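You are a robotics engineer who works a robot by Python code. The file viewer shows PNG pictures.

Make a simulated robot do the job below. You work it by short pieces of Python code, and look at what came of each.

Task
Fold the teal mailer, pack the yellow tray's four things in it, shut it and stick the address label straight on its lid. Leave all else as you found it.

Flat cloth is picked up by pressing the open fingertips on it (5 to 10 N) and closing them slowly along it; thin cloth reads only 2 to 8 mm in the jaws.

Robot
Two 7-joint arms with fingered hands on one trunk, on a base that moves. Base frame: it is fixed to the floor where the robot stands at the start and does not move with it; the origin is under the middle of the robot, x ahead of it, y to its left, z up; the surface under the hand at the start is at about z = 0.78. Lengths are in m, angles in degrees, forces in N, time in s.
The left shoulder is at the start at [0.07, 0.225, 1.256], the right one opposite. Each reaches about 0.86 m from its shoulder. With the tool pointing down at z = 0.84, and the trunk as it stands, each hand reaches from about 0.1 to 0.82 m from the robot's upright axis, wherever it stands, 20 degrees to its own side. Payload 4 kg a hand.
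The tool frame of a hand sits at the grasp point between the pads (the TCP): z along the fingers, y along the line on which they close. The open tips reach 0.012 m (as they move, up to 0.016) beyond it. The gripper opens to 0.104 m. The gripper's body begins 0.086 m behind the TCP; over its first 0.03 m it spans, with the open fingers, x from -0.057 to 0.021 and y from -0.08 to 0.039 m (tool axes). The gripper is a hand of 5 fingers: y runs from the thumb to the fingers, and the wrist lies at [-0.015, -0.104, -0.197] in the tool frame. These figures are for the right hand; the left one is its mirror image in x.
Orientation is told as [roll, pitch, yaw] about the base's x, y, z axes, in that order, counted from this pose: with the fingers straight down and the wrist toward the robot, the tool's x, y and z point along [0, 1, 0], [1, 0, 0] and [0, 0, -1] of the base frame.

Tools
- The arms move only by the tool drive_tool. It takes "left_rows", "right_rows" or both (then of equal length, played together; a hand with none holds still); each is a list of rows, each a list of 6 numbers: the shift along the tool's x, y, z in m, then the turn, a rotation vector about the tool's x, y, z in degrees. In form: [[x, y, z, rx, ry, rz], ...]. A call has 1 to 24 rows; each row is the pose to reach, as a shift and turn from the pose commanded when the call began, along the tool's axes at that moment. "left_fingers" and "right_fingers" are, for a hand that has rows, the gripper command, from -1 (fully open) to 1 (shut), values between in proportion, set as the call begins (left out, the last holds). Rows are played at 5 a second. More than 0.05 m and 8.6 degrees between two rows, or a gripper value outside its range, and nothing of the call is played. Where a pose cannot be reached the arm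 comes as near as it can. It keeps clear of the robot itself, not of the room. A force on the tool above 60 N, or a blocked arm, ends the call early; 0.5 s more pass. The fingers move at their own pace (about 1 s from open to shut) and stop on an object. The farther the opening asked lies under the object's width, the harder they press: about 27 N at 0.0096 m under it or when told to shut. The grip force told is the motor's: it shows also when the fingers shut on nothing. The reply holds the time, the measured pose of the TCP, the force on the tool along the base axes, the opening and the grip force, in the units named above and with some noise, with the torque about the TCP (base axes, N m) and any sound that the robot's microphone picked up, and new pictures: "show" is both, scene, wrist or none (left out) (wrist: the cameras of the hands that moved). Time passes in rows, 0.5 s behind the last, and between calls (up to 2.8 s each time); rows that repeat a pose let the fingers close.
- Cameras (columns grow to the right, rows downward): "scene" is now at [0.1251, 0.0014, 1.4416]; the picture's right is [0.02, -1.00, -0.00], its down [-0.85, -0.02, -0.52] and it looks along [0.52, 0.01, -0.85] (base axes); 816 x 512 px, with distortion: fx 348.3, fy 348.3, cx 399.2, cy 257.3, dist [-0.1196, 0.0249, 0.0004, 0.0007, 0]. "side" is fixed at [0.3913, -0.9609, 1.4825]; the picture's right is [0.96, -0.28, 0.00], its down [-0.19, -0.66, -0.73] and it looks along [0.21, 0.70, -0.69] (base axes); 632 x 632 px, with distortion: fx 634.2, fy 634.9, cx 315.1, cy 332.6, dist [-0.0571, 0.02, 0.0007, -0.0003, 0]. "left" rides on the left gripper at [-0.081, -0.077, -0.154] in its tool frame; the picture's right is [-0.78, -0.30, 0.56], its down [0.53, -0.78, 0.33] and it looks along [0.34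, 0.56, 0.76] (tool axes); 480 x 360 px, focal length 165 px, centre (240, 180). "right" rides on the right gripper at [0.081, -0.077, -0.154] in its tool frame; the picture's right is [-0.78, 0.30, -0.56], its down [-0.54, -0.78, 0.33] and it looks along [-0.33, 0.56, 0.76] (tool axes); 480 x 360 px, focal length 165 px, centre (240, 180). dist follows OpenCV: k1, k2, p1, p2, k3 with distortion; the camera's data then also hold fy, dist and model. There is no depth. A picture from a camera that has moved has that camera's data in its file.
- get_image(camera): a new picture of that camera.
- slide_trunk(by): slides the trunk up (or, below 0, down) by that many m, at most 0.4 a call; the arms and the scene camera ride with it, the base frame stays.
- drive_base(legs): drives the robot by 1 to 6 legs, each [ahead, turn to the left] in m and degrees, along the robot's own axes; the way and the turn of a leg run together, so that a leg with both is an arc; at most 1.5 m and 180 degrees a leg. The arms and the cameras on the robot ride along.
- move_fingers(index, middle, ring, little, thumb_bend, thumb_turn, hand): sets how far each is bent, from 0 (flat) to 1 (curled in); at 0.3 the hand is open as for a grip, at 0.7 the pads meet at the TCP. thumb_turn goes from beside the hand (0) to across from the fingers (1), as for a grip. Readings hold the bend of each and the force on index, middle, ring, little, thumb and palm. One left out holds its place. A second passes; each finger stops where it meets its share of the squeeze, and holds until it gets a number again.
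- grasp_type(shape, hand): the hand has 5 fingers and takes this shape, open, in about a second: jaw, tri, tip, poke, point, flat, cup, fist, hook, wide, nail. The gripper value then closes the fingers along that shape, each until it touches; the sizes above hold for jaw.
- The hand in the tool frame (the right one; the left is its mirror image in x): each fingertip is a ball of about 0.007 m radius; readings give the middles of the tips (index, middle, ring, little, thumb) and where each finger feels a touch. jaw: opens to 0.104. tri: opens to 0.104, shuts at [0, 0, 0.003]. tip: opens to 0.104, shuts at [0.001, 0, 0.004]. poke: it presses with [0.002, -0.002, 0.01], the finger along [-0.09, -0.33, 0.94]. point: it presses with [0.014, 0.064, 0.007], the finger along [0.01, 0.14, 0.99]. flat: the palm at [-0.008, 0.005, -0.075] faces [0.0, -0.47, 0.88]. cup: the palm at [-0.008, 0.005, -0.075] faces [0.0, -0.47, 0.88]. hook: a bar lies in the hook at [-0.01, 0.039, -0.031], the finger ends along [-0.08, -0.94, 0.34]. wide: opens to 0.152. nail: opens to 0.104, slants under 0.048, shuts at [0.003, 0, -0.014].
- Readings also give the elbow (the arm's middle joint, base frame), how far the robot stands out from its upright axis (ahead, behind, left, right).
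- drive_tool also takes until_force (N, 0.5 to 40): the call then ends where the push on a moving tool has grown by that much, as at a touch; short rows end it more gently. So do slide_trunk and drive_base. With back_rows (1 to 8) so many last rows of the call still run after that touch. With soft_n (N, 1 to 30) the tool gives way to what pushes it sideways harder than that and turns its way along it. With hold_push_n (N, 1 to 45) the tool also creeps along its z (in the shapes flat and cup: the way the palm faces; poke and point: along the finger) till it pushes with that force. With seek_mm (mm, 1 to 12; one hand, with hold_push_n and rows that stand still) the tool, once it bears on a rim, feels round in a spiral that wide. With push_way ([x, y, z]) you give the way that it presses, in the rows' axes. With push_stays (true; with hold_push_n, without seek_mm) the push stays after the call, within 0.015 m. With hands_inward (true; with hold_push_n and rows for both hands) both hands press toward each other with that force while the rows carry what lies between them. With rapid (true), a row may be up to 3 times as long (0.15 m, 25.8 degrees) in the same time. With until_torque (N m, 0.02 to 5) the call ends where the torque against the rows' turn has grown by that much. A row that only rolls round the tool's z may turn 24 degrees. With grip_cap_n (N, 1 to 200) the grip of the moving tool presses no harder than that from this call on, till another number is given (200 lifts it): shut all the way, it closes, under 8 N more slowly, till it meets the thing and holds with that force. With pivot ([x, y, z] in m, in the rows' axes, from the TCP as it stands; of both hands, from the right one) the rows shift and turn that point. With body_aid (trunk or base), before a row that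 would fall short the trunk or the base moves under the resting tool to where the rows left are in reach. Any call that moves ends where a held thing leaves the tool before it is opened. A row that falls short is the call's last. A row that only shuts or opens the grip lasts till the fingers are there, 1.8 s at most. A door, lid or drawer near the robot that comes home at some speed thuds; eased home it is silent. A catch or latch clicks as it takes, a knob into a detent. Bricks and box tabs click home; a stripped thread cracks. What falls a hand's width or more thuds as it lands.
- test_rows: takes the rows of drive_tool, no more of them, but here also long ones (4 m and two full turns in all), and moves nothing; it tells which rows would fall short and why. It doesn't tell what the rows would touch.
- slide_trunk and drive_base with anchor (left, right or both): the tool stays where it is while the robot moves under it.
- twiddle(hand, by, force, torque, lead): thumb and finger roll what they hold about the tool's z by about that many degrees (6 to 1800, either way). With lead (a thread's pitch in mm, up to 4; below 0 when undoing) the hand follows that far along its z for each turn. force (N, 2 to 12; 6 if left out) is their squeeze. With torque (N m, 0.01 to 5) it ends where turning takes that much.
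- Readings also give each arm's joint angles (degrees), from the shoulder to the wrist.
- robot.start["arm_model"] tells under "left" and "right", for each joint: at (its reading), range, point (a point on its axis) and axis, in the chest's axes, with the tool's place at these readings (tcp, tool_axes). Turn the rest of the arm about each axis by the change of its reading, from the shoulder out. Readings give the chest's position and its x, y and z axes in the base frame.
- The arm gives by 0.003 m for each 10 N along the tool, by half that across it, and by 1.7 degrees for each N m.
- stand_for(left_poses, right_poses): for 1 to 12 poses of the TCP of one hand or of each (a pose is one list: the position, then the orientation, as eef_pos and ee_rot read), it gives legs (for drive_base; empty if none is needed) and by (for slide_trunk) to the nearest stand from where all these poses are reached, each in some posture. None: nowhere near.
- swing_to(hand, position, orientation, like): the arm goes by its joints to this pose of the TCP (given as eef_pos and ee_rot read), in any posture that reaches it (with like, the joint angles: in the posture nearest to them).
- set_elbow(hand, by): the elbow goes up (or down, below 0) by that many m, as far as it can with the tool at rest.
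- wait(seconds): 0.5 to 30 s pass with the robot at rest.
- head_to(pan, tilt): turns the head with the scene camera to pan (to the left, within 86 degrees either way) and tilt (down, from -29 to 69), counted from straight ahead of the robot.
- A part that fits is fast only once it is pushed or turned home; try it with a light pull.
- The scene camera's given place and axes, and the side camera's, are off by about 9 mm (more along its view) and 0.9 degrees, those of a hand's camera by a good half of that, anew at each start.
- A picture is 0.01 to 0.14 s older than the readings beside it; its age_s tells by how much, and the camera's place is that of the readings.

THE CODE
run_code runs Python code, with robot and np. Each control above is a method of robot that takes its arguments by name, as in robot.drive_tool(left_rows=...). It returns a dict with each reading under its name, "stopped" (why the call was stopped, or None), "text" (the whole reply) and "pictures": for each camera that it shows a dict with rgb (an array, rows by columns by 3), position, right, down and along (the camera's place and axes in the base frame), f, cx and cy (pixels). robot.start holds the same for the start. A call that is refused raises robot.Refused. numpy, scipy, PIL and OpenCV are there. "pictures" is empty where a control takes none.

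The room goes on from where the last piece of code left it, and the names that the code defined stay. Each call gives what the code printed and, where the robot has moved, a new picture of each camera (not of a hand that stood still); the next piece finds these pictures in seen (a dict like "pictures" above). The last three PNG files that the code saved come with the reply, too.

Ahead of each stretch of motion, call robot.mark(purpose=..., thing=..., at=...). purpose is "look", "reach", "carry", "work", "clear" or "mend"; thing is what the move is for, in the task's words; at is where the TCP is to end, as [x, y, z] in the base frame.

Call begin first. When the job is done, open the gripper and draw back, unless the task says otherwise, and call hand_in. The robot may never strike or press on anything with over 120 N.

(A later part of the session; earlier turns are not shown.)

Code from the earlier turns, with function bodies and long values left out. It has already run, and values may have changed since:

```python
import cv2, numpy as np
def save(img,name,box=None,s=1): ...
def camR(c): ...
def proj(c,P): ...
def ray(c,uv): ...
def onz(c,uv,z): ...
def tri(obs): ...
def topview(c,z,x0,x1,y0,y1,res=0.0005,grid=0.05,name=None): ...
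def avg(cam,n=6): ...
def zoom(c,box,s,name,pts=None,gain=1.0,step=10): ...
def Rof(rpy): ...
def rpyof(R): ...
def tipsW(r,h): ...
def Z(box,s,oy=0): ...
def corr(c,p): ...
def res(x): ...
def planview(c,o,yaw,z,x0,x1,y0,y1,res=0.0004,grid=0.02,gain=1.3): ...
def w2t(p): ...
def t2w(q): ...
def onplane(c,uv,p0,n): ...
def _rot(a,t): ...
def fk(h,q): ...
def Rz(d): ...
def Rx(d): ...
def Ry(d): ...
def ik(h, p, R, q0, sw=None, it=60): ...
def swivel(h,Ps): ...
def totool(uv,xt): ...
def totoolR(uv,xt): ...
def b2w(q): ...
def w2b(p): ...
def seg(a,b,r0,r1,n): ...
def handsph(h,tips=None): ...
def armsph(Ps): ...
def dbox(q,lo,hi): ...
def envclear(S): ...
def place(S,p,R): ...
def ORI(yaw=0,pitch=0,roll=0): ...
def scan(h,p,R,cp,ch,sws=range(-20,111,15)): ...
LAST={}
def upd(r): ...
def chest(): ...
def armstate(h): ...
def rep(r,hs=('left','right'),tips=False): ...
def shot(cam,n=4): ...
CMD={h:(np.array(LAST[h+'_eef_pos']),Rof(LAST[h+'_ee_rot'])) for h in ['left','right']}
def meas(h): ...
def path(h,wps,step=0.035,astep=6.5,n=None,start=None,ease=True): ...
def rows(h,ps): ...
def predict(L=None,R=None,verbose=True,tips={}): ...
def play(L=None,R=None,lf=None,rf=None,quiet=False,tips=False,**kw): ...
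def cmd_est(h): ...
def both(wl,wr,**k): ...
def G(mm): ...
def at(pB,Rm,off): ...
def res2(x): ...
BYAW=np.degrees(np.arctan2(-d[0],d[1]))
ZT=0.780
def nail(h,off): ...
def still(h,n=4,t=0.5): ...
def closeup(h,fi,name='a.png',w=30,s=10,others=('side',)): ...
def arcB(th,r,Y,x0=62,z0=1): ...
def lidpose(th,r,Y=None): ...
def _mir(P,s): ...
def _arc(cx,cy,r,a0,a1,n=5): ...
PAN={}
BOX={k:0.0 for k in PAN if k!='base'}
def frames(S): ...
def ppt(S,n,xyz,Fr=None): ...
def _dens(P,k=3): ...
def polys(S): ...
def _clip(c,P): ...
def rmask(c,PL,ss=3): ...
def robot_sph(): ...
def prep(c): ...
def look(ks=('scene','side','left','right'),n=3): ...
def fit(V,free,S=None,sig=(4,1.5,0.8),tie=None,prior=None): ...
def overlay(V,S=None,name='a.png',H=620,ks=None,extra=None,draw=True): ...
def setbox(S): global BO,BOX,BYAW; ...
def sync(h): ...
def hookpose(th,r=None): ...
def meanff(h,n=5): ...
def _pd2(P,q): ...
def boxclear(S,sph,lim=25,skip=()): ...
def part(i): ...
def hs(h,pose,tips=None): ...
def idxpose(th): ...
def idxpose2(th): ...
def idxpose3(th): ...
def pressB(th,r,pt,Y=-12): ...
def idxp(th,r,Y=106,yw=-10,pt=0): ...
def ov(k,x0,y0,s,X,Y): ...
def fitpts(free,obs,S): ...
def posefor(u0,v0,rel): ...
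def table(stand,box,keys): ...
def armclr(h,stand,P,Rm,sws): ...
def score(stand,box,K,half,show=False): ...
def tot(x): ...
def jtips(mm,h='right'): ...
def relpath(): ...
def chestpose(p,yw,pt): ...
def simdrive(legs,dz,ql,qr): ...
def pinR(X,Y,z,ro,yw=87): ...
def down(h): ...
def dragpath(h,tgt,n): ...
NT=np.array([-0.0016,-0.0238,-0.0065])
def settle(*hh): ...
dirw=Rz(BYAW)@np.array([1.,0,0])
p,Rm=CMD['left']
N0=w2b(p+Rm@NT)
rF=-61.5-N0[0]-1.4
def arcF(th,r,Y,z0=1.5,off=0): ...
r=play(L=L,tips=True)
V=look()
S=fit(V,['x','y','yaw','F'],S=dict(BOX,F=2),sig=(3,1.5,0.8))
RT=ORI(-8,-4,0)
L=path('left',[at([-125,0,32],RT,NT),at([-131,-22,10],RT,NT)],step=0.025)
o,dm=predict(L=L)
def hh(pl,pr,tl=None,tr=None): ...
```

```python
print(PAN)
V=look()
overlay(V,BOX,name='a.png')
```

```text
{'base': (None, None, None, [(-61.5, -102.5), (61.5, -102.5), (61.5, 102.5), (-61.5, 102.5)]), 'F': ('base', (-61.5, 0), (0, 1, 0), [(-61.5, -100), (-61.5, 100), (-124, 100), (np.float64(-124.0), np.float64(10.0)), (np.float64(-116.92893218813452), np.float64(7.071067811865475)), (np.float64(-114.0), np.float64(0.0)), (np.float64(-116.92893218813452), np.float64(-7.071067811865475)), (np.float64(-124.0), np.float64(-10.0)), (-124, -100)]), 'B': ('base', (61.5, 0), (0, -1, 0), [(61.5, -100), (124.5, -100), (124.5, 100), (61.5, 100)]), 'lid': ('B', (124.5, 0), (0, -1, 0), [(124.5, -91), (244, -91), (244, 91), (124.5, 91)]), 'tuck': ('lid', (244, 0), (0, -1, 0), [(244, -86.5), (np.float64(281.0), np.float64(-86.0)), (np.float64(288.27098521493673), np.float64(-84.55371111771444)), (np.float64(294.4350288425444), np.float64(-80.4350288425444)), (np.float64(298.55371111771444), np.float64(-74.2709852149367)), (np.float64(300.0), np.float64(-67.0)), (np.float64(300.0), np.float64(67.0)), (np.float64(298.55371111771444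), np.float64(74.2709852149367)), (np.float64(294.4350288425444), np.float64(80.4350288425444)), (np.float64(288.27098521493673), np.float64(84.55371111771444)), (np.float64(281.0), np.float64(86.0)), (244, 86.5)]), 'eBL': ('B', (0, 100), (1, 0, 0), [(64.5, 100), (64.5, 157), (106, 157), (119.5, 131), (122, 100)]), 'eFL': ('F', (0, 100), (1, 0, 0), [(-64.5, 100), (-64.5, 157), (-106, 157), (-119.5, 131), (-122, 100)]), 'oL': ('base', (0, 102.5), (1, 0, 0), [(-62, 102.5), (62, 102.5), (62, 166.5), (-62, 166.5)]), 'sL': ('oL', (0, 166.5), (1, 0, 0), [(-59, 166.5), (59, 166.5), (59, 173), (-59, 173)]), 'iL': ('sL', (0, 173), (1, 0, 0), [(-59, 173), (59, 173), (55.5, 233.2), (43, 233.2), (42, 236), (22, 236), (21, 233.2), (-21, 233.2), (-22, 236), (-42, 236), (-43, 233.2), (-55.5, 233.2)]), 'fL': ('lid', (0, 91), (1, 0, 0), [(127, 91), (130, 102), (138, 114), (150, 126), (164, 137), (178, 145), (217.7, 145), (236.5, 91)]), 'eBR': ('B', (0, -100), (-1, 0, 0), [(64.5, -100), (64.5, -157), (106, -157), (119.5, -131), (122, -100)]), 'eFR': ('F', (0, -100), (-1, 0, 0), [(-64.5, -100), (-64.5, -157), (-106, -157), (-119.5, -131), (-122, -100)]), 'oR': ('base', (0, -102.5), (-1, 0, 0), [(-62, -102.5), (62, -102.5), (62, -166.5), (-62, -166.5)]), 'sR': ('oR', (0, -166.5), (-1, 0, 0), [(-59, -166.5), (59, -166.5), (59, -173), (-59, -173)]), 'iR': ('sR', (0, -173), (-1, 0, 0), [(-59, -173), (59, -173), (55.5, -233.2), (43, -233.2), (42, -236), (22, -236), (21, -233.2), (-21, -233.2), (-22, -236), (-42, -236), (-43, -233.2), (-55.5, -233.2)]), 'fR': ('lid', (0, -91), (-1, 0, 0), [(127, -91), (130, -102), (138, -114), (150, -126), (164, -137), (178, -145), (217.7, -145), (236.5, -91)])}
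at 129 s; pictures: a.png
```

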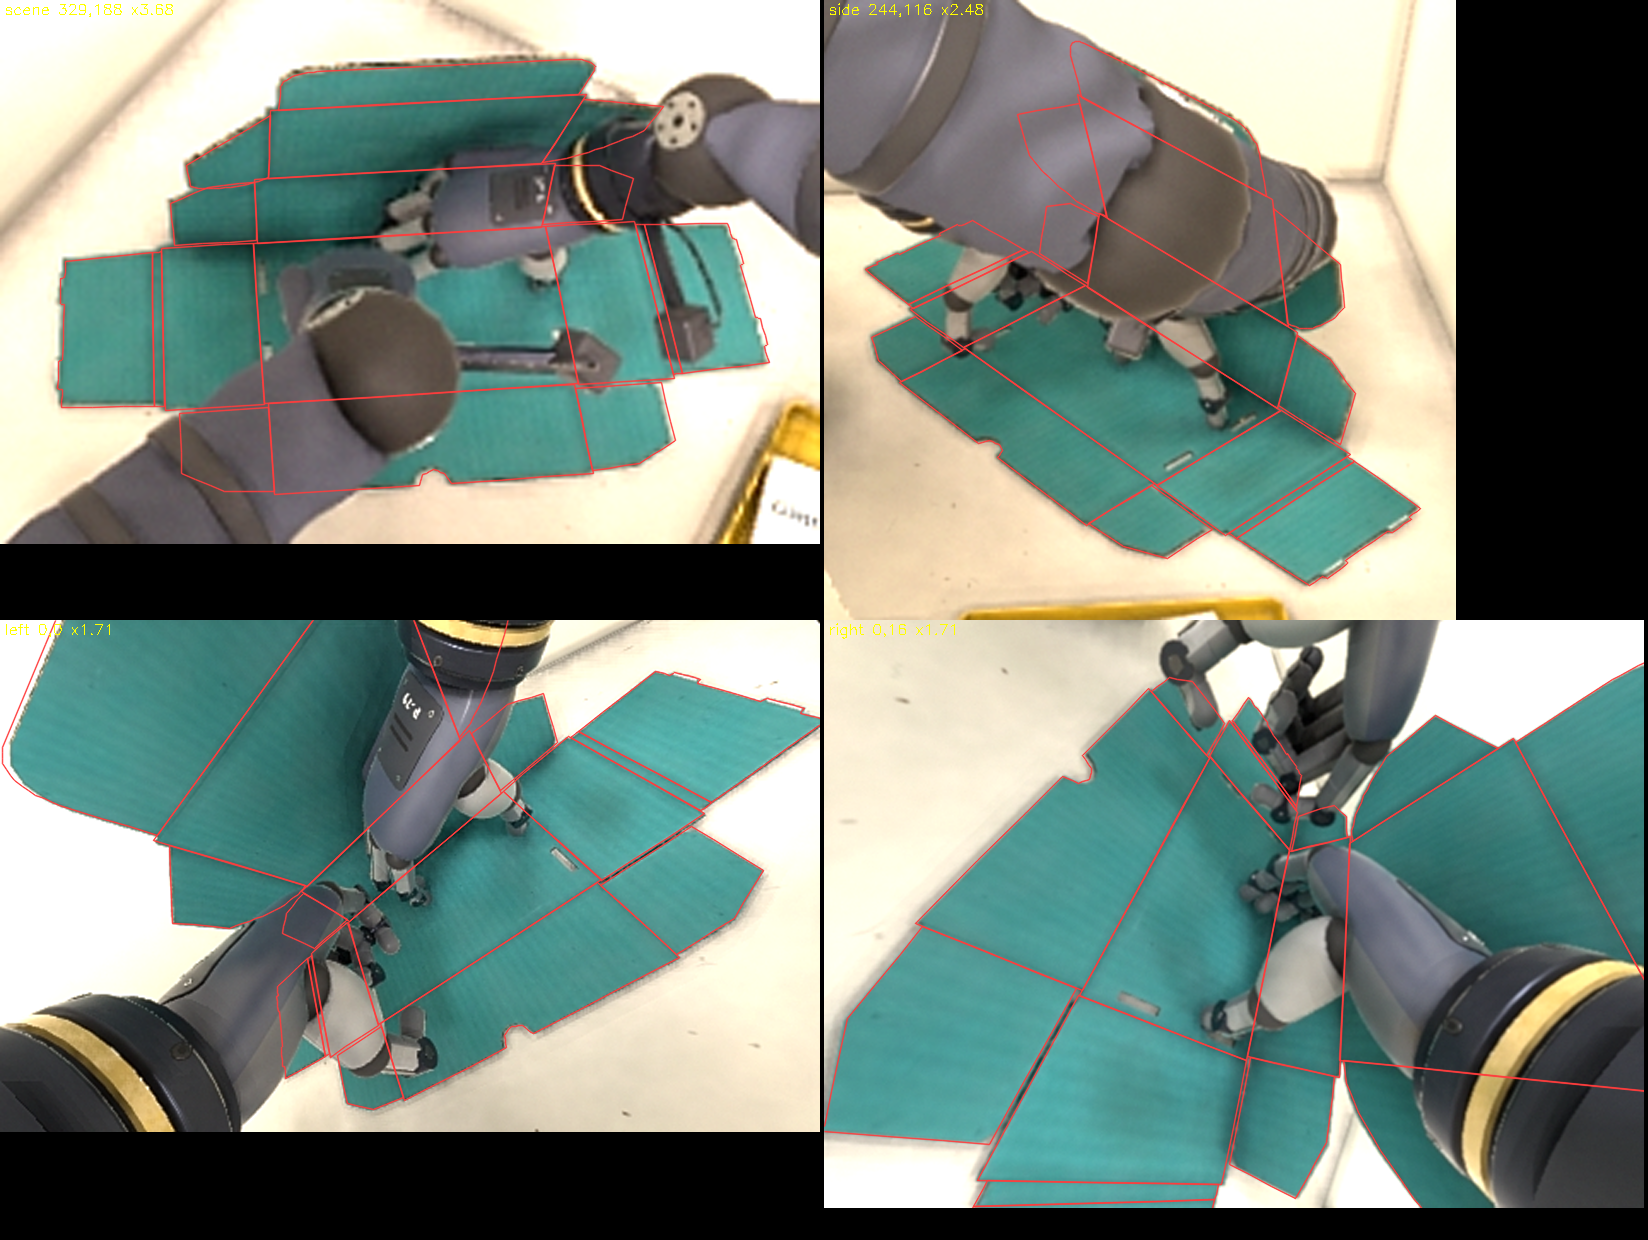

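```python
NT=np.array([-0.0016,-0.0238,-0.0065])
for Y in (-22,-16,16,22):
  for yw in (-8,-16,0):
    for ro in (0,-8):
      o=[]
      for th in (0,20,35,45):
        Rm=ORI(yw,-4,ro); o.append(hh(at(arcF(th,61,Y),Rm,NT),CMD['right']))
      print(Y,yw,ro,o)
```

```text
-22 -8 0 [(33, 'idx', 'palm'), (17, 'idx', 'palm'), (2, 'idx', 'palm'), (-7, 'idx', 'palm')]
-22 -8 -8 [(32, 'idx', 'palm'), (17, 'idx', 'palm'), (1, 'idx', 'palm'), (-8, 'idx', 'palm')]
-22 -16 0 [(32, 'palm', 'idx'), (21, 'idx', 'palm'), (8, 'idx', 'palm'), (-2, 'idx', 'palm')]
-22 -16 -8 [(32, 'ring', 'idx'), (19, 'idx', 'palm'), (5, 'idx', 'palm'), (-4, 'idx', 'palm')]
-22 0 0 [(30, 'idx', 'idx'), (16, 'idx', 'palm'), (2, 'idx', 'palm'), (-6, 'idx', 'palm')]
-22 0 -8 [(27, 'idx', 'idx'), (14, 'idx', 'idx'), (1, 'idx', 'palm'), (-5, 'idx', 'palm')]
-16 -8 0 [(33, 'idx', 'palm'), (17, 'idx', 'palm'), (2, 'idx', 'palm'), (-7, 'idx', 'palm')]
-16 -8 -8 [(30, 'idx', 'idx'), (16, 'idx', 'palm'), (3, 'idx', 'palm'), (-6, 'idx', 'palm')]
-16 -16 0 [(34, 'ring', 'idx'), (20, 'idx', 'palm'), (6, 'idx', 'palm'), (-3, 'idx', 'palm')]
-16 -16 -8 [(32, 'mid', 'idx'), (18, 'idx', 'palm'), (3, 'idx', 'palm'), (-6, 'idx', 'palm')]
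-16 0 0 [(27, 'idx', 'idx'), (14, 'idx', 'idx'), (1, 'idx', 'palm'), (-6, 'idx', 'palm')]
-16 0 -8 [(25, 'idx', 'idx'), (12, 'idx', 'idx'), (0, 'idx', 'idx'), (-7, 'idx', 'palm')]
16 -8 0 [(24, 'idx', 'idx'), (13, 'idx', 'idx'), (2, 'idx', 'idx'), (-2, 'idx', 'idx')]
16 -8 -8 [(23, 'idx', 'idx'), (13, 'idx', 'idx'), (4, 'idx', 'idx'), (0, 'idx', 'idx')]
16 -16 0 [(28, 'idx', 'idx'), (15, 'idx', 'idx'), (3, 'idx', 'idx'), (-2, 'idx', 'idx')]
16 -16 -8 [(26, 'idx', 'idx'), (14, 'idx', 'idx'), (2, 'idx', 'idx'), (-3, 'idx', 'idx')]
16 0 0 [(23, 'idx', 'idx'), (14, 'idx', 'idx'), (7, 'idx', 'idx'), (4, 'idx', 'idx')]
16 0 -8 [(24, 'idx', 'idx'), (16, 'idx', 'idx'), (11, 'idx', 'idx'), (8, 'idx', 'idx')]
22 -8 0 [(24, 'idx', 'idx'), (14, 'idx', 'idx'), (5, 'idx', 'idx'), (0, 'idx', 'idx')]
22 -8 -8 [(23, 'idx', 'idx'), (15, 'idx', 'idx'), (8, 'idx', 'idx'), (4, 'idx', 'idx')]
22 -16 0 [(27, 'idx', 'idx'), (15, 'idx', 'idx'), (4, 'idx', 'idx'), (-2, 'idx', 'idx')]
22 -16 -8 [(25, 'idx', 'idx'), (15, 'idx', 'idx'), (4, 'idx', 'idx'), (-1, 'idx', 'idx')]
22 0 0 [(24, 'idx', 'idx'), (17, 'idx', 'idx'), (12, 'idx', 'idx'), (9, 'idx', 'idx')]
22 0 -8 [(26, 'idx', 'idx'), (20, 'idx', 'idx'), (16, 'idx', 'idx'), (13, 'idx', 'idx')]
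at 129 s; pictures: none, as the robot has not moved
```

```python
RT=ORI(-12,-5,0); Yf=-22
NT=np.array([-0.0016,-0.0213,-0.0062])
tg=at([-131,Yf,4],RT,NT)
L=path('left',[at([-122,15,36],ORI(-8,-3,0),NT),at([-131,Yf+2,16],RT,NT),tg],step=0.025)
predict(L=L)
robot.mark(purpose='mend',thing='teal mailer front wall',at=list(map(float,tg[0])))
r=play(L=L,lf=G(36),tips=True)
print(LAST['left_fingertips'])
NT=np.array(LAST['left_fingertips'][4])+[0.001,0.0036,0.0085]; print(NT,nail('left',NT))
```

```text
pred left n 5 err 0.0000 q [ 14.  -5. -60.  71. -27. -59.  64.] sw [16, 15, 14, 14, 14] 14 {'wall': 189, 'back': 261, 'board': 77, 'disp': 64}
 pred hand-hand 10
t 130.2 stopped None right_touch: [[0.0102, 0.0516, 0.011], -, -, -, [0.0039, -0.0538, 0.0112]]
  left B [-111.7  -26.7   -0.4] rot [0.1, -5.2, 11.9] F [1.1, 0.7, 0.5] w 0.0354 ff [0.0, 0.0, 0.0, 0.1, 0.0, 0.0] q [19.6, -2.6, -68.9, 70.9, -22.5, -62.2, 71.0] sw 24 ('board', 76)
    tips B [[-88.9, -33.2, 14.5], [-118.1, -16.0, 46.8], [-118.4, -0.6, 53.9], [-117.7, 11.2, 61.2], [-138.9, -21.4, 12.2]]
[[-0.0017, 0.0249, -0.0127], [0.0092, -0.0041, -0.0478], [0.0243, -0.0069, -0.0551], [0.0359, -0.008, -0.0625], [-0.0004, -0.0264, -0.0151]]
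[ 0.0006 -0.0228 -0.0066] [-134.4  -21.3    4.1]
at 130 s; pictures: scene, left, side
```

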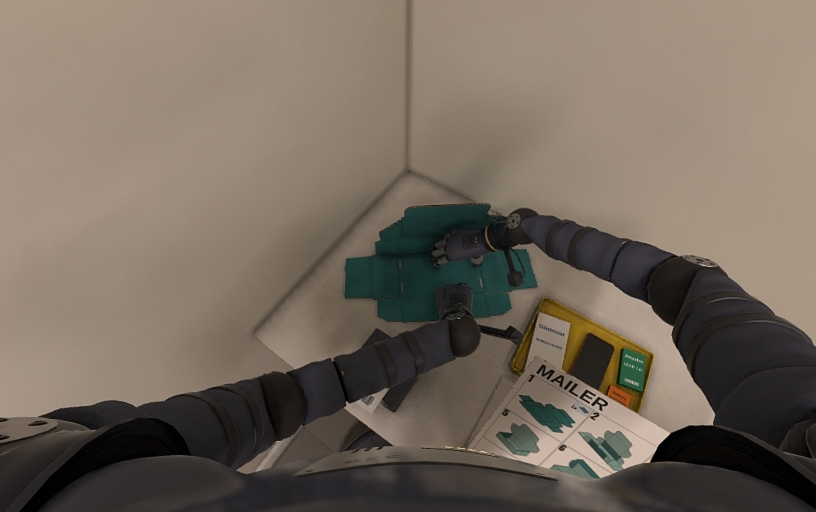

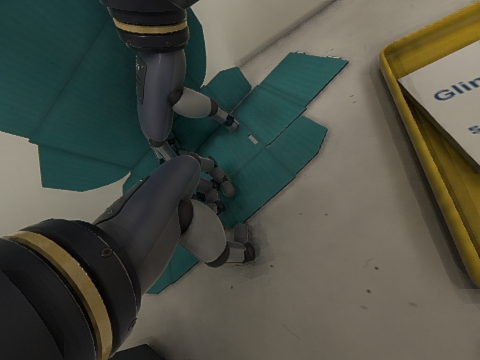

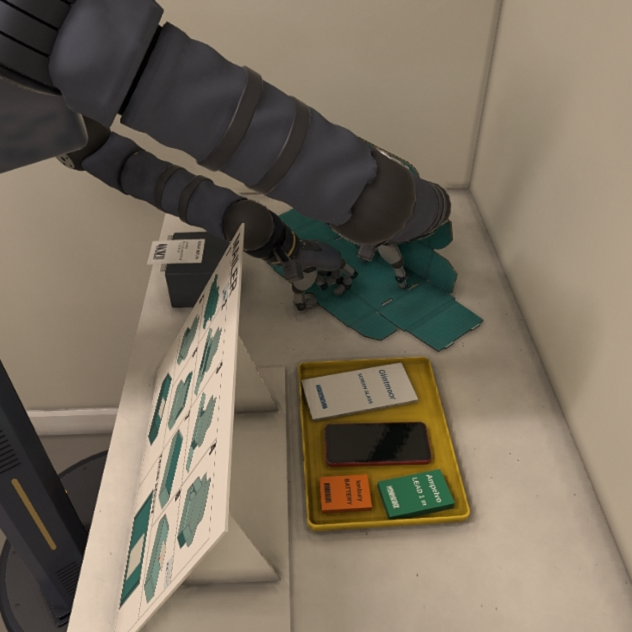

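```python
p,Rm=CMD['left']; dirw=Rz(BYAW)@[1,0,0]
L=[(p+dirw*0.001*i+np.array([0,0,-0.002*i]),Rm) for i in range(1,5)]
r=play(L=L,until_force=3); print(nail('left',NT),LAST.get('left_touch'),[l for l in r['text'].split('\n') if 'touch' in l])
```

```text
t 131.6 stopped stopped in row 4 (left hand): the force on the tool changed by as much as was asked; the commanded pose now lies on the row's line, as far along as the tool got right_touch: [[0.0103, 0.051, 0.0112], -, -, -, [0.0028, -0.054, 0.0093]]
  left B [-106.9  -25.    -4.9] rot [0.1, -5.1, 12.0] F [0.6, -0.7, -0.2] w 0.0354 ff [0.0, 0.0, 0.0, 0.1, 0.0, 0.0] q [23.1, -1.9, -73.6, 69.3, -19.3, -62.3, 75.0] sw 31 ('disp', 74)
[-129.6  -19.7   -0.4] [None, None, None, None, [0.0017, -0.0257, -0.0071]] ['right_touch: [[0.0103, 0.051, 0.0112], -, -, -, [0.0028, -0.054, 0.0093]]']
at 132 s; pictures: scene, left, side
```

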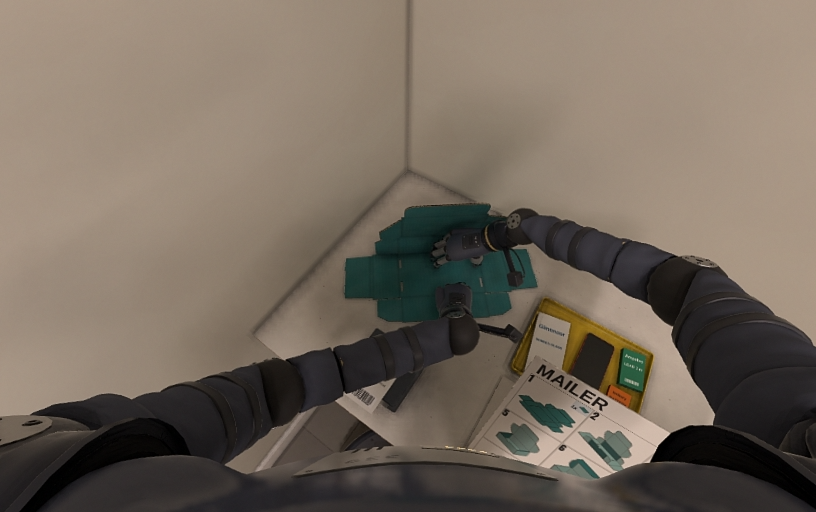

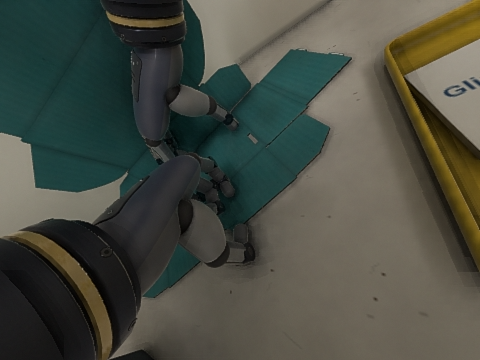

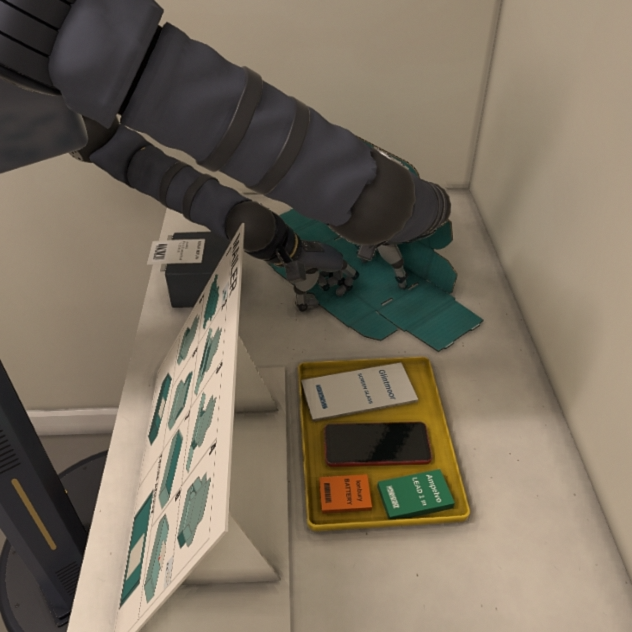

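```python
p,Rm=CMD['left']; dy=Rz(BYAW)@[0,1,0]
L=[(p+dirw*0.002*i+np.array([0,0,-0.0005])-dy*0.001*min(i,2),Rm) for i in range(1,9)]
r=play(L=L,until_force=17); print(nail('left',NT),[l for l in r['text'].split('\n') if 'touch' in l])
print('F_B',np.round(np.array(LAST['left_contact_force'])@Rz(BYAW),1),'right',np.round(np.array(LAST['right_contact_force'])@Rz(BYAW),1),LAST['left_fingertips'][4])
closeup('left',4)
```

```text
t 133.8 stopped None left_touch: [-, -, -, -, [0.0013, -0.024, -0.0058]] right_touch: [[0.0072, 0.0529, 0.0104], -, -, -, [-0.0015, -0.0517, 0.0096]]
  left B [-96.9 -30.   -3.5] rot [0.0, -4.9, 11.8] F [-10.7, -4.3, 2.8] w 0.0382 ff [0.1, 0.1, 0.0, 0.1, 12.2, 0.0] q [28.7, -1.8, -79.9, 67.3, -13.5, -62.5, 79.4] sw 40 ('disp', 78)
[-119.5  -24.6    1.1] ['left_touch: [-, -, -, -, [0.0013, -0.024, -0.0058]]', 'right_touch: [[0.0072, 0.0529, 0.0104], -, -, -, [-0.0015, -0.0517, 0.0096]]']
F_B [-11.5   0.4   2.8] right [ 1.   1.8 27.1] [-0.0032, -0.0292, -0.0145]
at 134 s; pictures: scene, left, side, a.png
```

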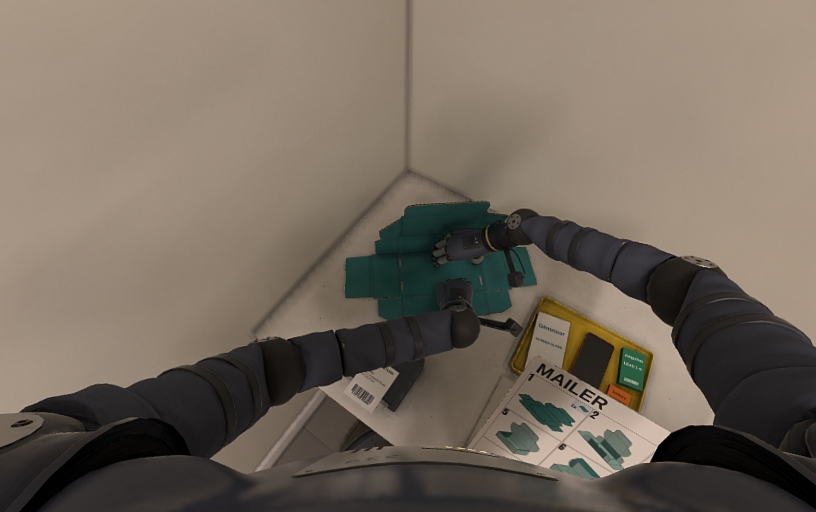

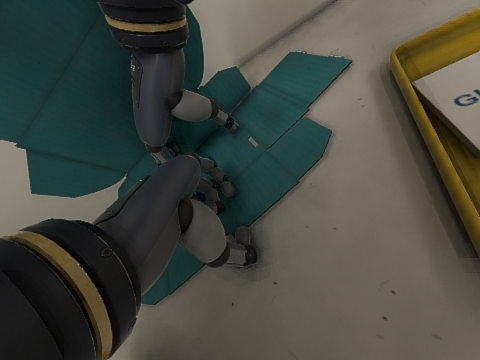

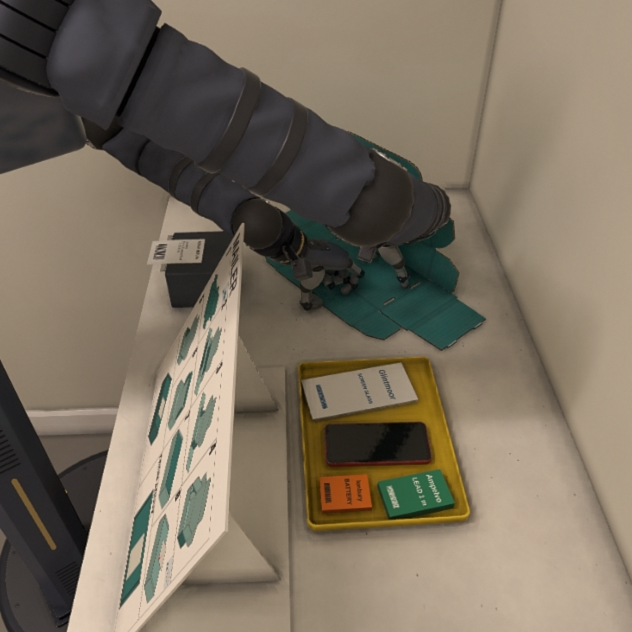

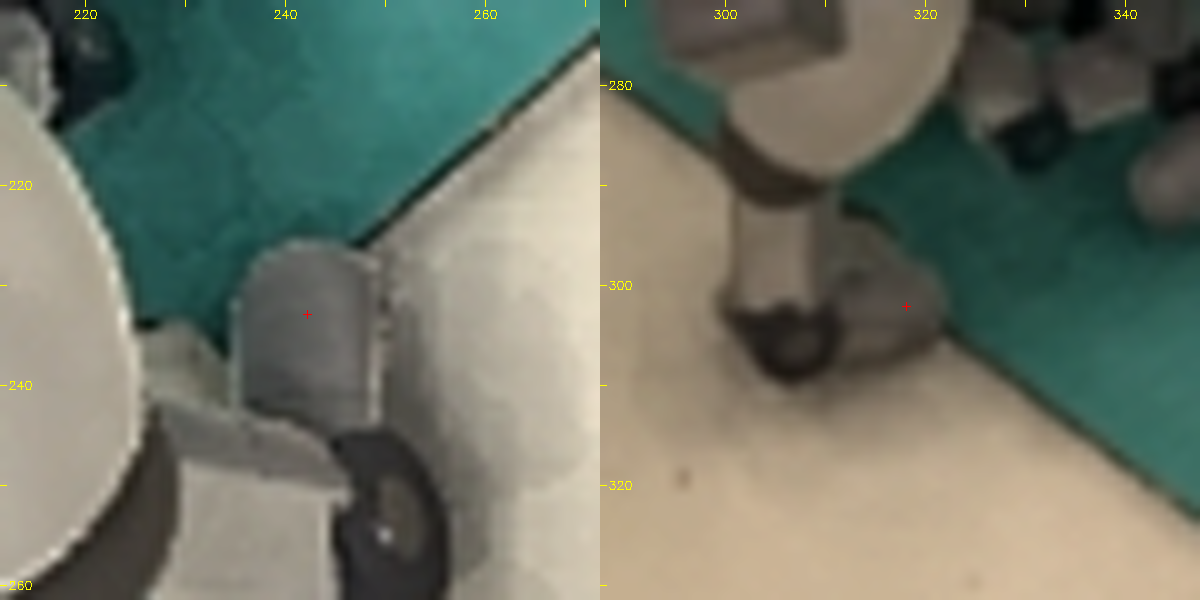

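```python
p,Rm=CMD['left']; c0=w2b(p+Rm@NT); print(c0)
def liftF(th,Fr=16,hx=-56.5,pit=-5):
    t=np.radians(th); Ft=min(4,th/8)
    Fx=Fr*np.cos(t)+Ft*np.sin(t); Fz=-Fr*np.sin(t)+Ft*np.cos(t)
    return at([hx-62.5*np.cos(t)+0.62*Fx,c0[1],0.3+62.5*np.sin(t)+0.4*Fz],ORI(-12,pit,0),NT)
L=[liftF(0,14,-57.3),liftF(0.5),liftF(4),liftF(8),liftF(12),liftF(16)]
r=play(L=L); print(nail('left',NT),[l for l in r['text'].split('\n') if 'touch' in l])
print('F_B',np.round(np.array(LAST['left_contact_force'])@Rz(BYAW),1),'right',np.round(np.array(LAST['right_contact_force'])@Rz(BYAW),1),LAST['left_fingertips'][4])
closeup('left',4,w=45,s=7)
```

```text
[-113.64120931  -21.74550122   -0.8518859 ]
t 135.4 stopped None left_touch: [-, -, -, -, [0.0019, -0.0233, -0.0064]] right_touch: [[0.0046, 0.0533, 0.0104], -, -, -, [-0.0028, -0.0515, 0.0093]]
  left B [-93.  -30.    9.6] rot [-0.2, -4.8, 11.7] F [-13.4, -5.0, -1.5] w 0.0382 ff [0.0, 0.0, 0.0, 0.0, 14.0, 0.1] q [29.3, -1.1, -78.9, 69.9, -12.2, -64.1, 77.6] sw 40 ('board', 87)
[-115.6  -24.5   14.3] ['left_touch: [-, -, -, -, [0.0019, -0.0233, -0.0064]]', 'right_touch: [[0.0046, 0.0533, 0.0104], -, -, -, [-0.0028, -0.0515, 0.0093]]']
F_B [-14.3   0.8  -1.5] right [ 3.9 -0.4 26.2] [-0.0021, -0.0281, -0.0135]
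at 135 s; pictures: scene, left, side, a.png
```

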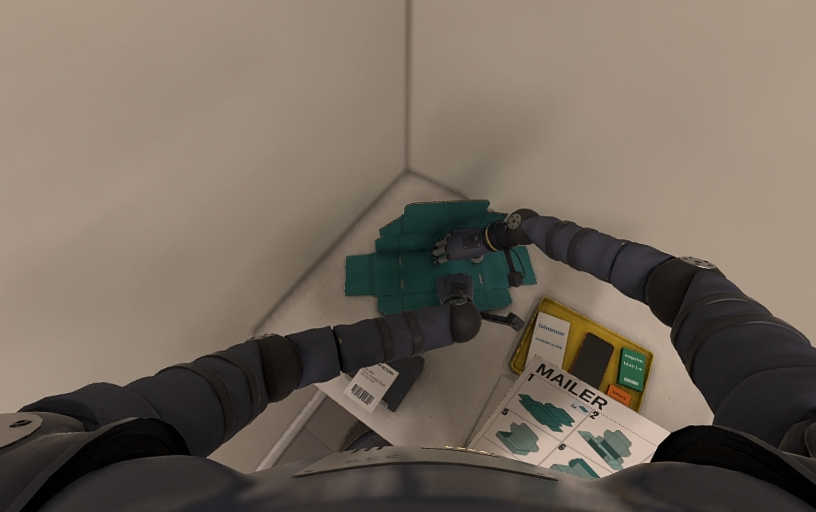

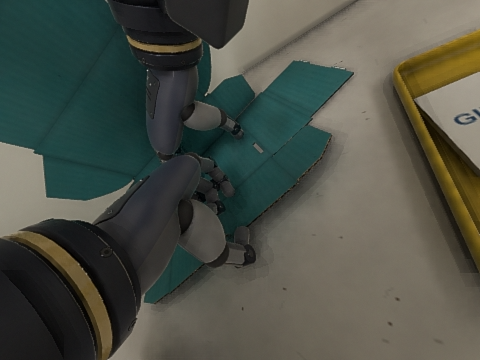

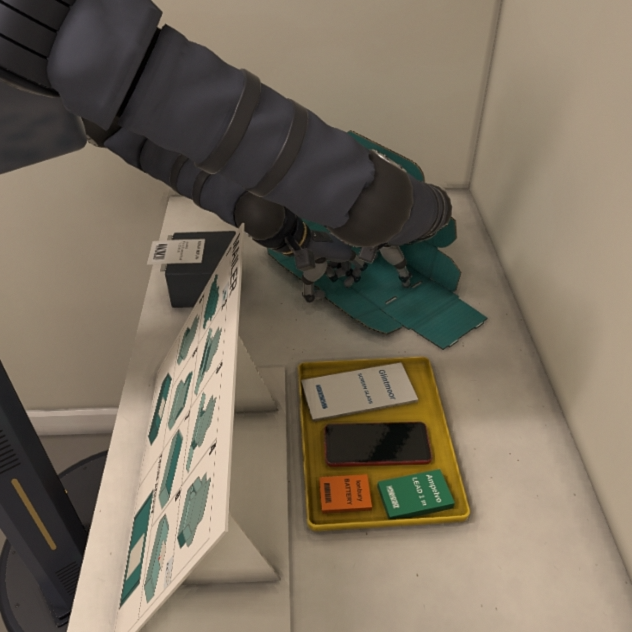

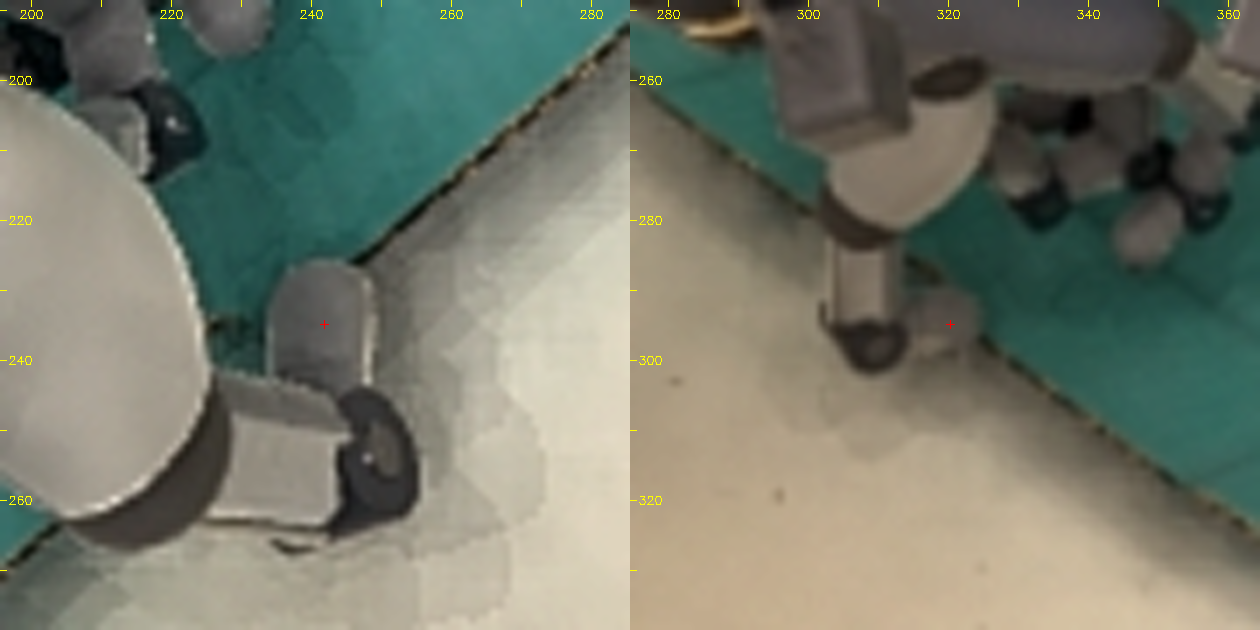

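```python
def liftF(th,Fr=17,hx=-54.3,pit=-5,yw=-12):
    t=np.radians(th); Ft=5
    Fx=Fr*np.cos(t)+Ft*np.sin(t); Fz=-Fr*np.sin(t)+Ft*np.cos(t)
    return at([hx-62.5*np.cos(t)+0.58*Fx,c0[1],1.0+62.5*np.sin(t)+0.4*Fz],ORI(yw,pit,0),NT)
L=[liftF(th,pit=-5-(th-14)*0.25,yw=-12-(th-14)*0.2) for th in (16,20,24,28,32,36,40,43)]
print([hh((p-dirw*0.005,R_),meas('right')) for p,R_ in L[-4:]]); predict(L=L)
print([np.round(w2b(p+R_@NT),1) for p,R_ in [CMD['left']]+L])
```

```text
[(9, 'idx', 'palm'), (6, 'idx', 'palm'), (2, 'idx', 'palm'), (0, 'idx', 'palm')]
 pred left n 8 err 0.0000 q [ 32.   3. -80.  75. -16. -60.  77.] sw [40, 41, 41, 42, 42, 43, 43, 44] 44 {'wall': 138, 'back': 232, 'board': 86, 'disp': 89}
 pred hand-hand -8
[array([-106.7,  -21.7,   16.5]), array([-104.1,  -21.7,   18.3]), array([-102.8,  -21.7,   21.9]), array([-101.2,  -21.7,   25.5]), array([-99.4, -21.7,  28.9]), array([-97.4, -21.7,  32.2]), array([-95.2, -21.7,  35.4]), array([-92.8, -21.7,  38.3]), array([-90.8, -21.7,  40.5])]
at 135 s; pictures: none, as the robot has not moved
```

```python
L=[liftF(th,pit=-5-(th-14)*0.4,yw=-12-(th-14)*0.2) for th in (16,20,24,28,32,36,40,43)]
print([hh((p-dirw*0.005,R_),meas('right')) for p,R_ in L[-4:]]); predict(L=L)
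r=play(L=L); print(nail('left',NT),[l for l in r['text'].split('\n') if 'touch' in l])
print('F_B',np.round(np.array(LAST['left_contact_force'])@Rz(BYAW),1),'right',np.round(np.array(LAST['right_contact_force'])@Rz(BYAW),1),LAST['left_fingertips'][4])
closeup('left',4,w=45,s=7)
```

```text
[(8, 'idx', 'palm'), (5, 'idx', 'palm'), (1, 'idx', 'palm'), (-1, 'idx', 'palm')]
 pred left n 8 err 0.0000 q [ 30.   3. -82.  75. -23. -60.  81.] sw [40, 41, 41, 42, 42, 43, 43, 43] 43 {'wall': 138, 'back': 236, 'board': 80, 'disp': 83}
 pred hand-hand -8
t 137.5 stopped None left_touch: [-, -, -, -, [0.0031, -0.0191, -0.0092]] right_touch: [[0.0039, 0.053, 0.0109], -, -, -, [-0.004, -0.0532, 0.01]]
  left B [-77.8 -32.9  43.9] rot [-0.5, -16.1, 5.8] F [-13.8, -1.4, 7.5] w 0.036 ff [0.0, 0.0, 0.1, 0.0, 15.2, 0.1] q [30.3, 3.4, -82.3, 76.4, -22.1, -60.3, 81.2] sw 44 ('disp', 91)
[-100.2  -25.    43.9] ['left_touch: [-, -, -, -, [0.0031, -0.0191, -0.0092]]', 'right_touch: [[0.0039, 0.053, 0.0109], -, -, -, [-0.004, -0.0532, 0.01]]']
F_B [-13.2   4.3   7.5] right [ 7.  -0.3 25. ] [-0.0013, -0.0244, -0.0178]
at 137 s; pictures: scene, left, side, a.png
```

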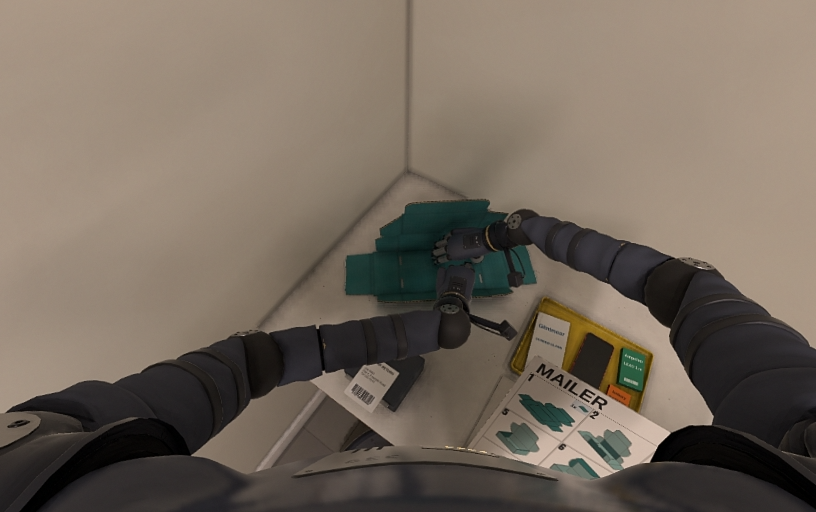

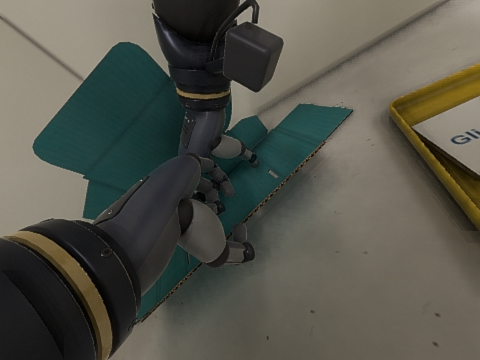

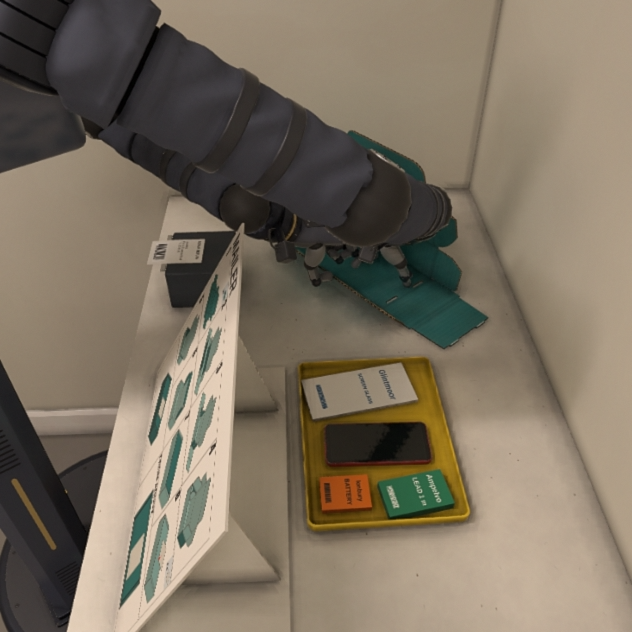

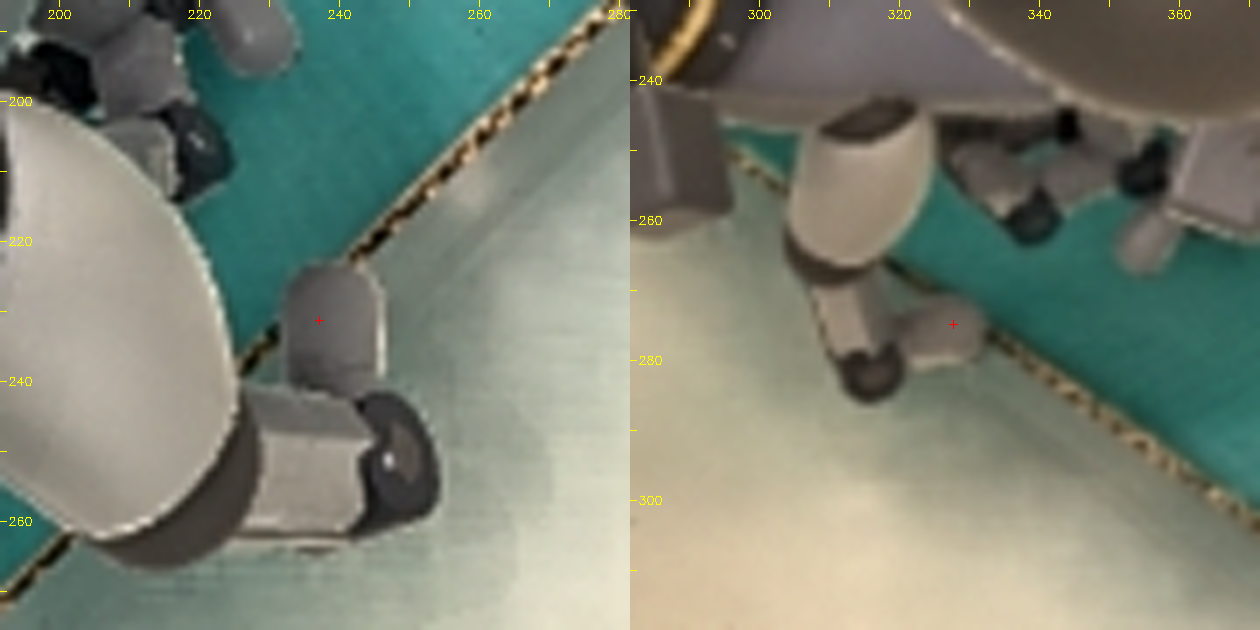

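```python
V=look()
S=dict(BOX); o=b2w([8,0,0])*1000; S.update(x=o[0],y=o[1],F=46)
S=fit(V,['x','y','yaw','F','B','lid','tuck','fL','fR'],S)
overlay(V,S)
print('shift B',np.round(w2b([S['x']/1000,S['y']/1000,ZT]),1))
setbox(S)
print(w2b(LAST['right_eef_pos']),np.round(w2b(tipsW(LAST,'right'))))
```

```text
fit {'x': 739.9, 'y': -101.7, 'yaw': 24.0, 'F': 48.4, 'B': 78.1, 'lid': 30.9, 'tuck': -1.3, 'fL': 23.3, 'fR': 3.8} sd [0.1 0.1 0.  0.1 0.1 0.1 0.6 0.9 0.9] rms 0.062
shift B [10.4 -2.   0. ]
[  5.9726661  -40.73020329  13.8       ] [[  9.   9.  11.]
 [ 21.   5.  14.]
 [ 37.   5.  21.]
 [ 48.   3.  39.]
 [  9. -88.  13.]]
at 137 s; pictures: a.png
```

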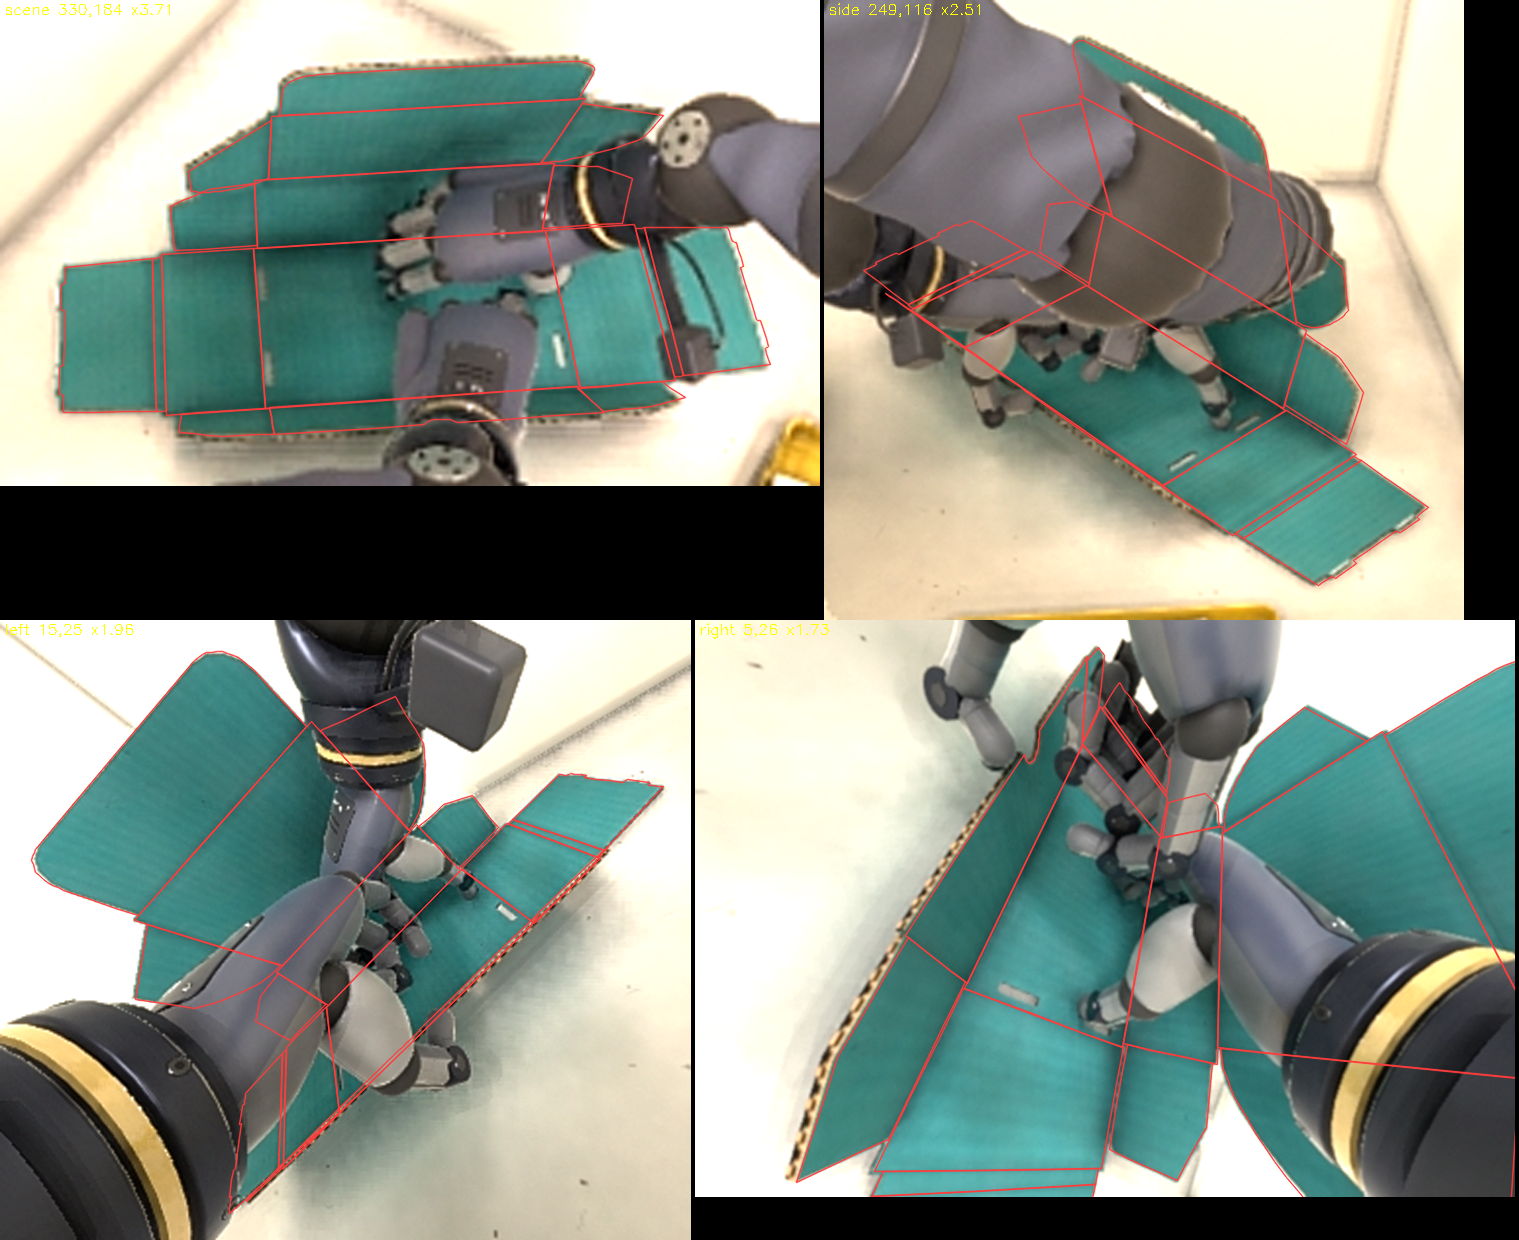

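```python
TL=np.array([[-0.0017,0.0249,-0.0127],[0.0092,-0.0041,-0.0478],[0.0243,-0.0069,-0.0551],[0.0359,-0.008,-0.0625],[-0.0004,-0.0264,-0.0151]]); TB=TL[4]
S=dict(BOX,F=135); print('right vs box',boxclear(S,hs('right',meas('right'))))
for Y in (50,65,80):
  for yw in (0,-12,-25):
    for pit in (-12,-25):
      o=[]
      for th in (90,115,135):
        ps=at(arcF(th,50,Y,off=9),ORI(yw,pit,0),TB); o.append(hh(ps,meas('right'),TL))
      print(Y,yw,pit,o,boxclear(S,hs('left',ps,TL),lim=15))
```

```text
right vs box {'base': (1, 'idxtip'), 'F': (2, 'idx'), 'B': (13, 'littip'), 'lid': (10, 'lit'), 'eFR': (15, 'thumb'), 'oR': (9, 'thtip'), 'fR': (15, 'palm')}
50 0 -12 [(24, 'idx', 'mid'), (19, 'idx', 'mid'), (18, 'idxtip', 'mid')] {'F': (0, 'thtip'), 'lid': (13, 'idx')}
50 0 -25 [(30, 'idxtip', 'idx'), (24, 'idxtip', 'mid'), (19, 'idxtip', 'mid')] {'F': (0, 'thtip')}
50 -12 -12 [(12, 'idx', 'mid'), (9, 'idx', 'mid'), (7, 'idxtip', 'mid')] {'F': (0, 'thtip')}
50 -12 -25 [(21, 'idxtip', 'idx'), (16, 'idx', 'mid'), (10, 'idxtip', 'mid')] {'F': (0, 'thtip')}
50 -25 -12 [(1, 'idx', 'mid'), (-1, 'idx', 'mid'), (-3, 'idx', 'mid')] {'F': (0, 'thtip')}
50 -25 -25 [(11, 'idx', 'idx'), (7, 'idx', 'mid'), (1, 'idxtip', 'mid')] {'F': (0, 'thtip')}
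65 0 -12 [(38, 'idx', 'mid'), (33, 'idx', 'mid'), (33, 'idx', 'mid')] {'F': (0, 'thtip'), 'lid': (13, 'idx')}
65 0 -25 [(44, 'idxtip', 'idx'), (37, 'idxtip', 'mid'), (33, 'idxtip', 'mid')] {'F': (0, 'thtip')}
65 -12 -12 [(26, 'idx', 'mid'), (22, 'idx', 'mid'), (21, 'idx', 'mid')] {'F': (0, 'thtip')}
65 -12 -25 [(34, 'idx', 'idx'), (28, 'idxtip', 'mid'), (24, 'idxtip', 'mid')] {'F': (0, 'thtip')}
65 -25 -12 [(13, 'idx', 'mid'), (11, 'idx', 'mid'), (9, 'idx', 'mid')] {'F': (0, 'thtip')}
65 -25 -25 [(25, 'idx', 'idx'), (20, 'idx', 'mid'), (14, 'idxtip', 'mid')] {'F': (0, 'thtip')}
80 0 -12 [(51, 'idx', 'mid'), (47, 'idx', 'mid'), (47, 'idx', 'mid')] {'F': (0, 'thtip'), 'lid': (13, 'idx'), 'eFL': (13, 'thtip')}
80 0 -25 [(57, 'idxtip', 'idx'), (51, 'idxtip', 'mid'), (48, 'idxtip', 'mid')] {'F': (0, 'thtip'), 'eFL': (13, 'thtip')}
80 -12 -12 [(39, 'idx', 'mid'), (36, 'idx', 'mid'), (35, 'idx', 'mid')] {'F': (0, 'thtip'), 'eFL': (13, 'thtip'), 'fL': (12, 'palm')}
80 -12 -25 [(48, 'idx', 'idx'), (42, 'idxtip', 'mid'), (38, 'idxtip', 'mid')] {'F': (0, 'thtip'), 'eFL': (13, 'thtip')}
80 -25 -12 [(26, 'idx', 'mid'), (24, 'idx', 'mid'), (22, 'idx', 'ring')] {'F': (0, 'thtip'), 'eFL': (13, 'thtip'), 'fL': (11, 'palm')}
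80 -25 -25 [(39, 'idx', 'idx'), (34, 'idx', 'mid'), (28, 'idx', 'mid')] {'F': (0, 'thtip'), 'eFL': (13, 'thtip')}
at 137 s; pictures: none, as the robot has not moved
```

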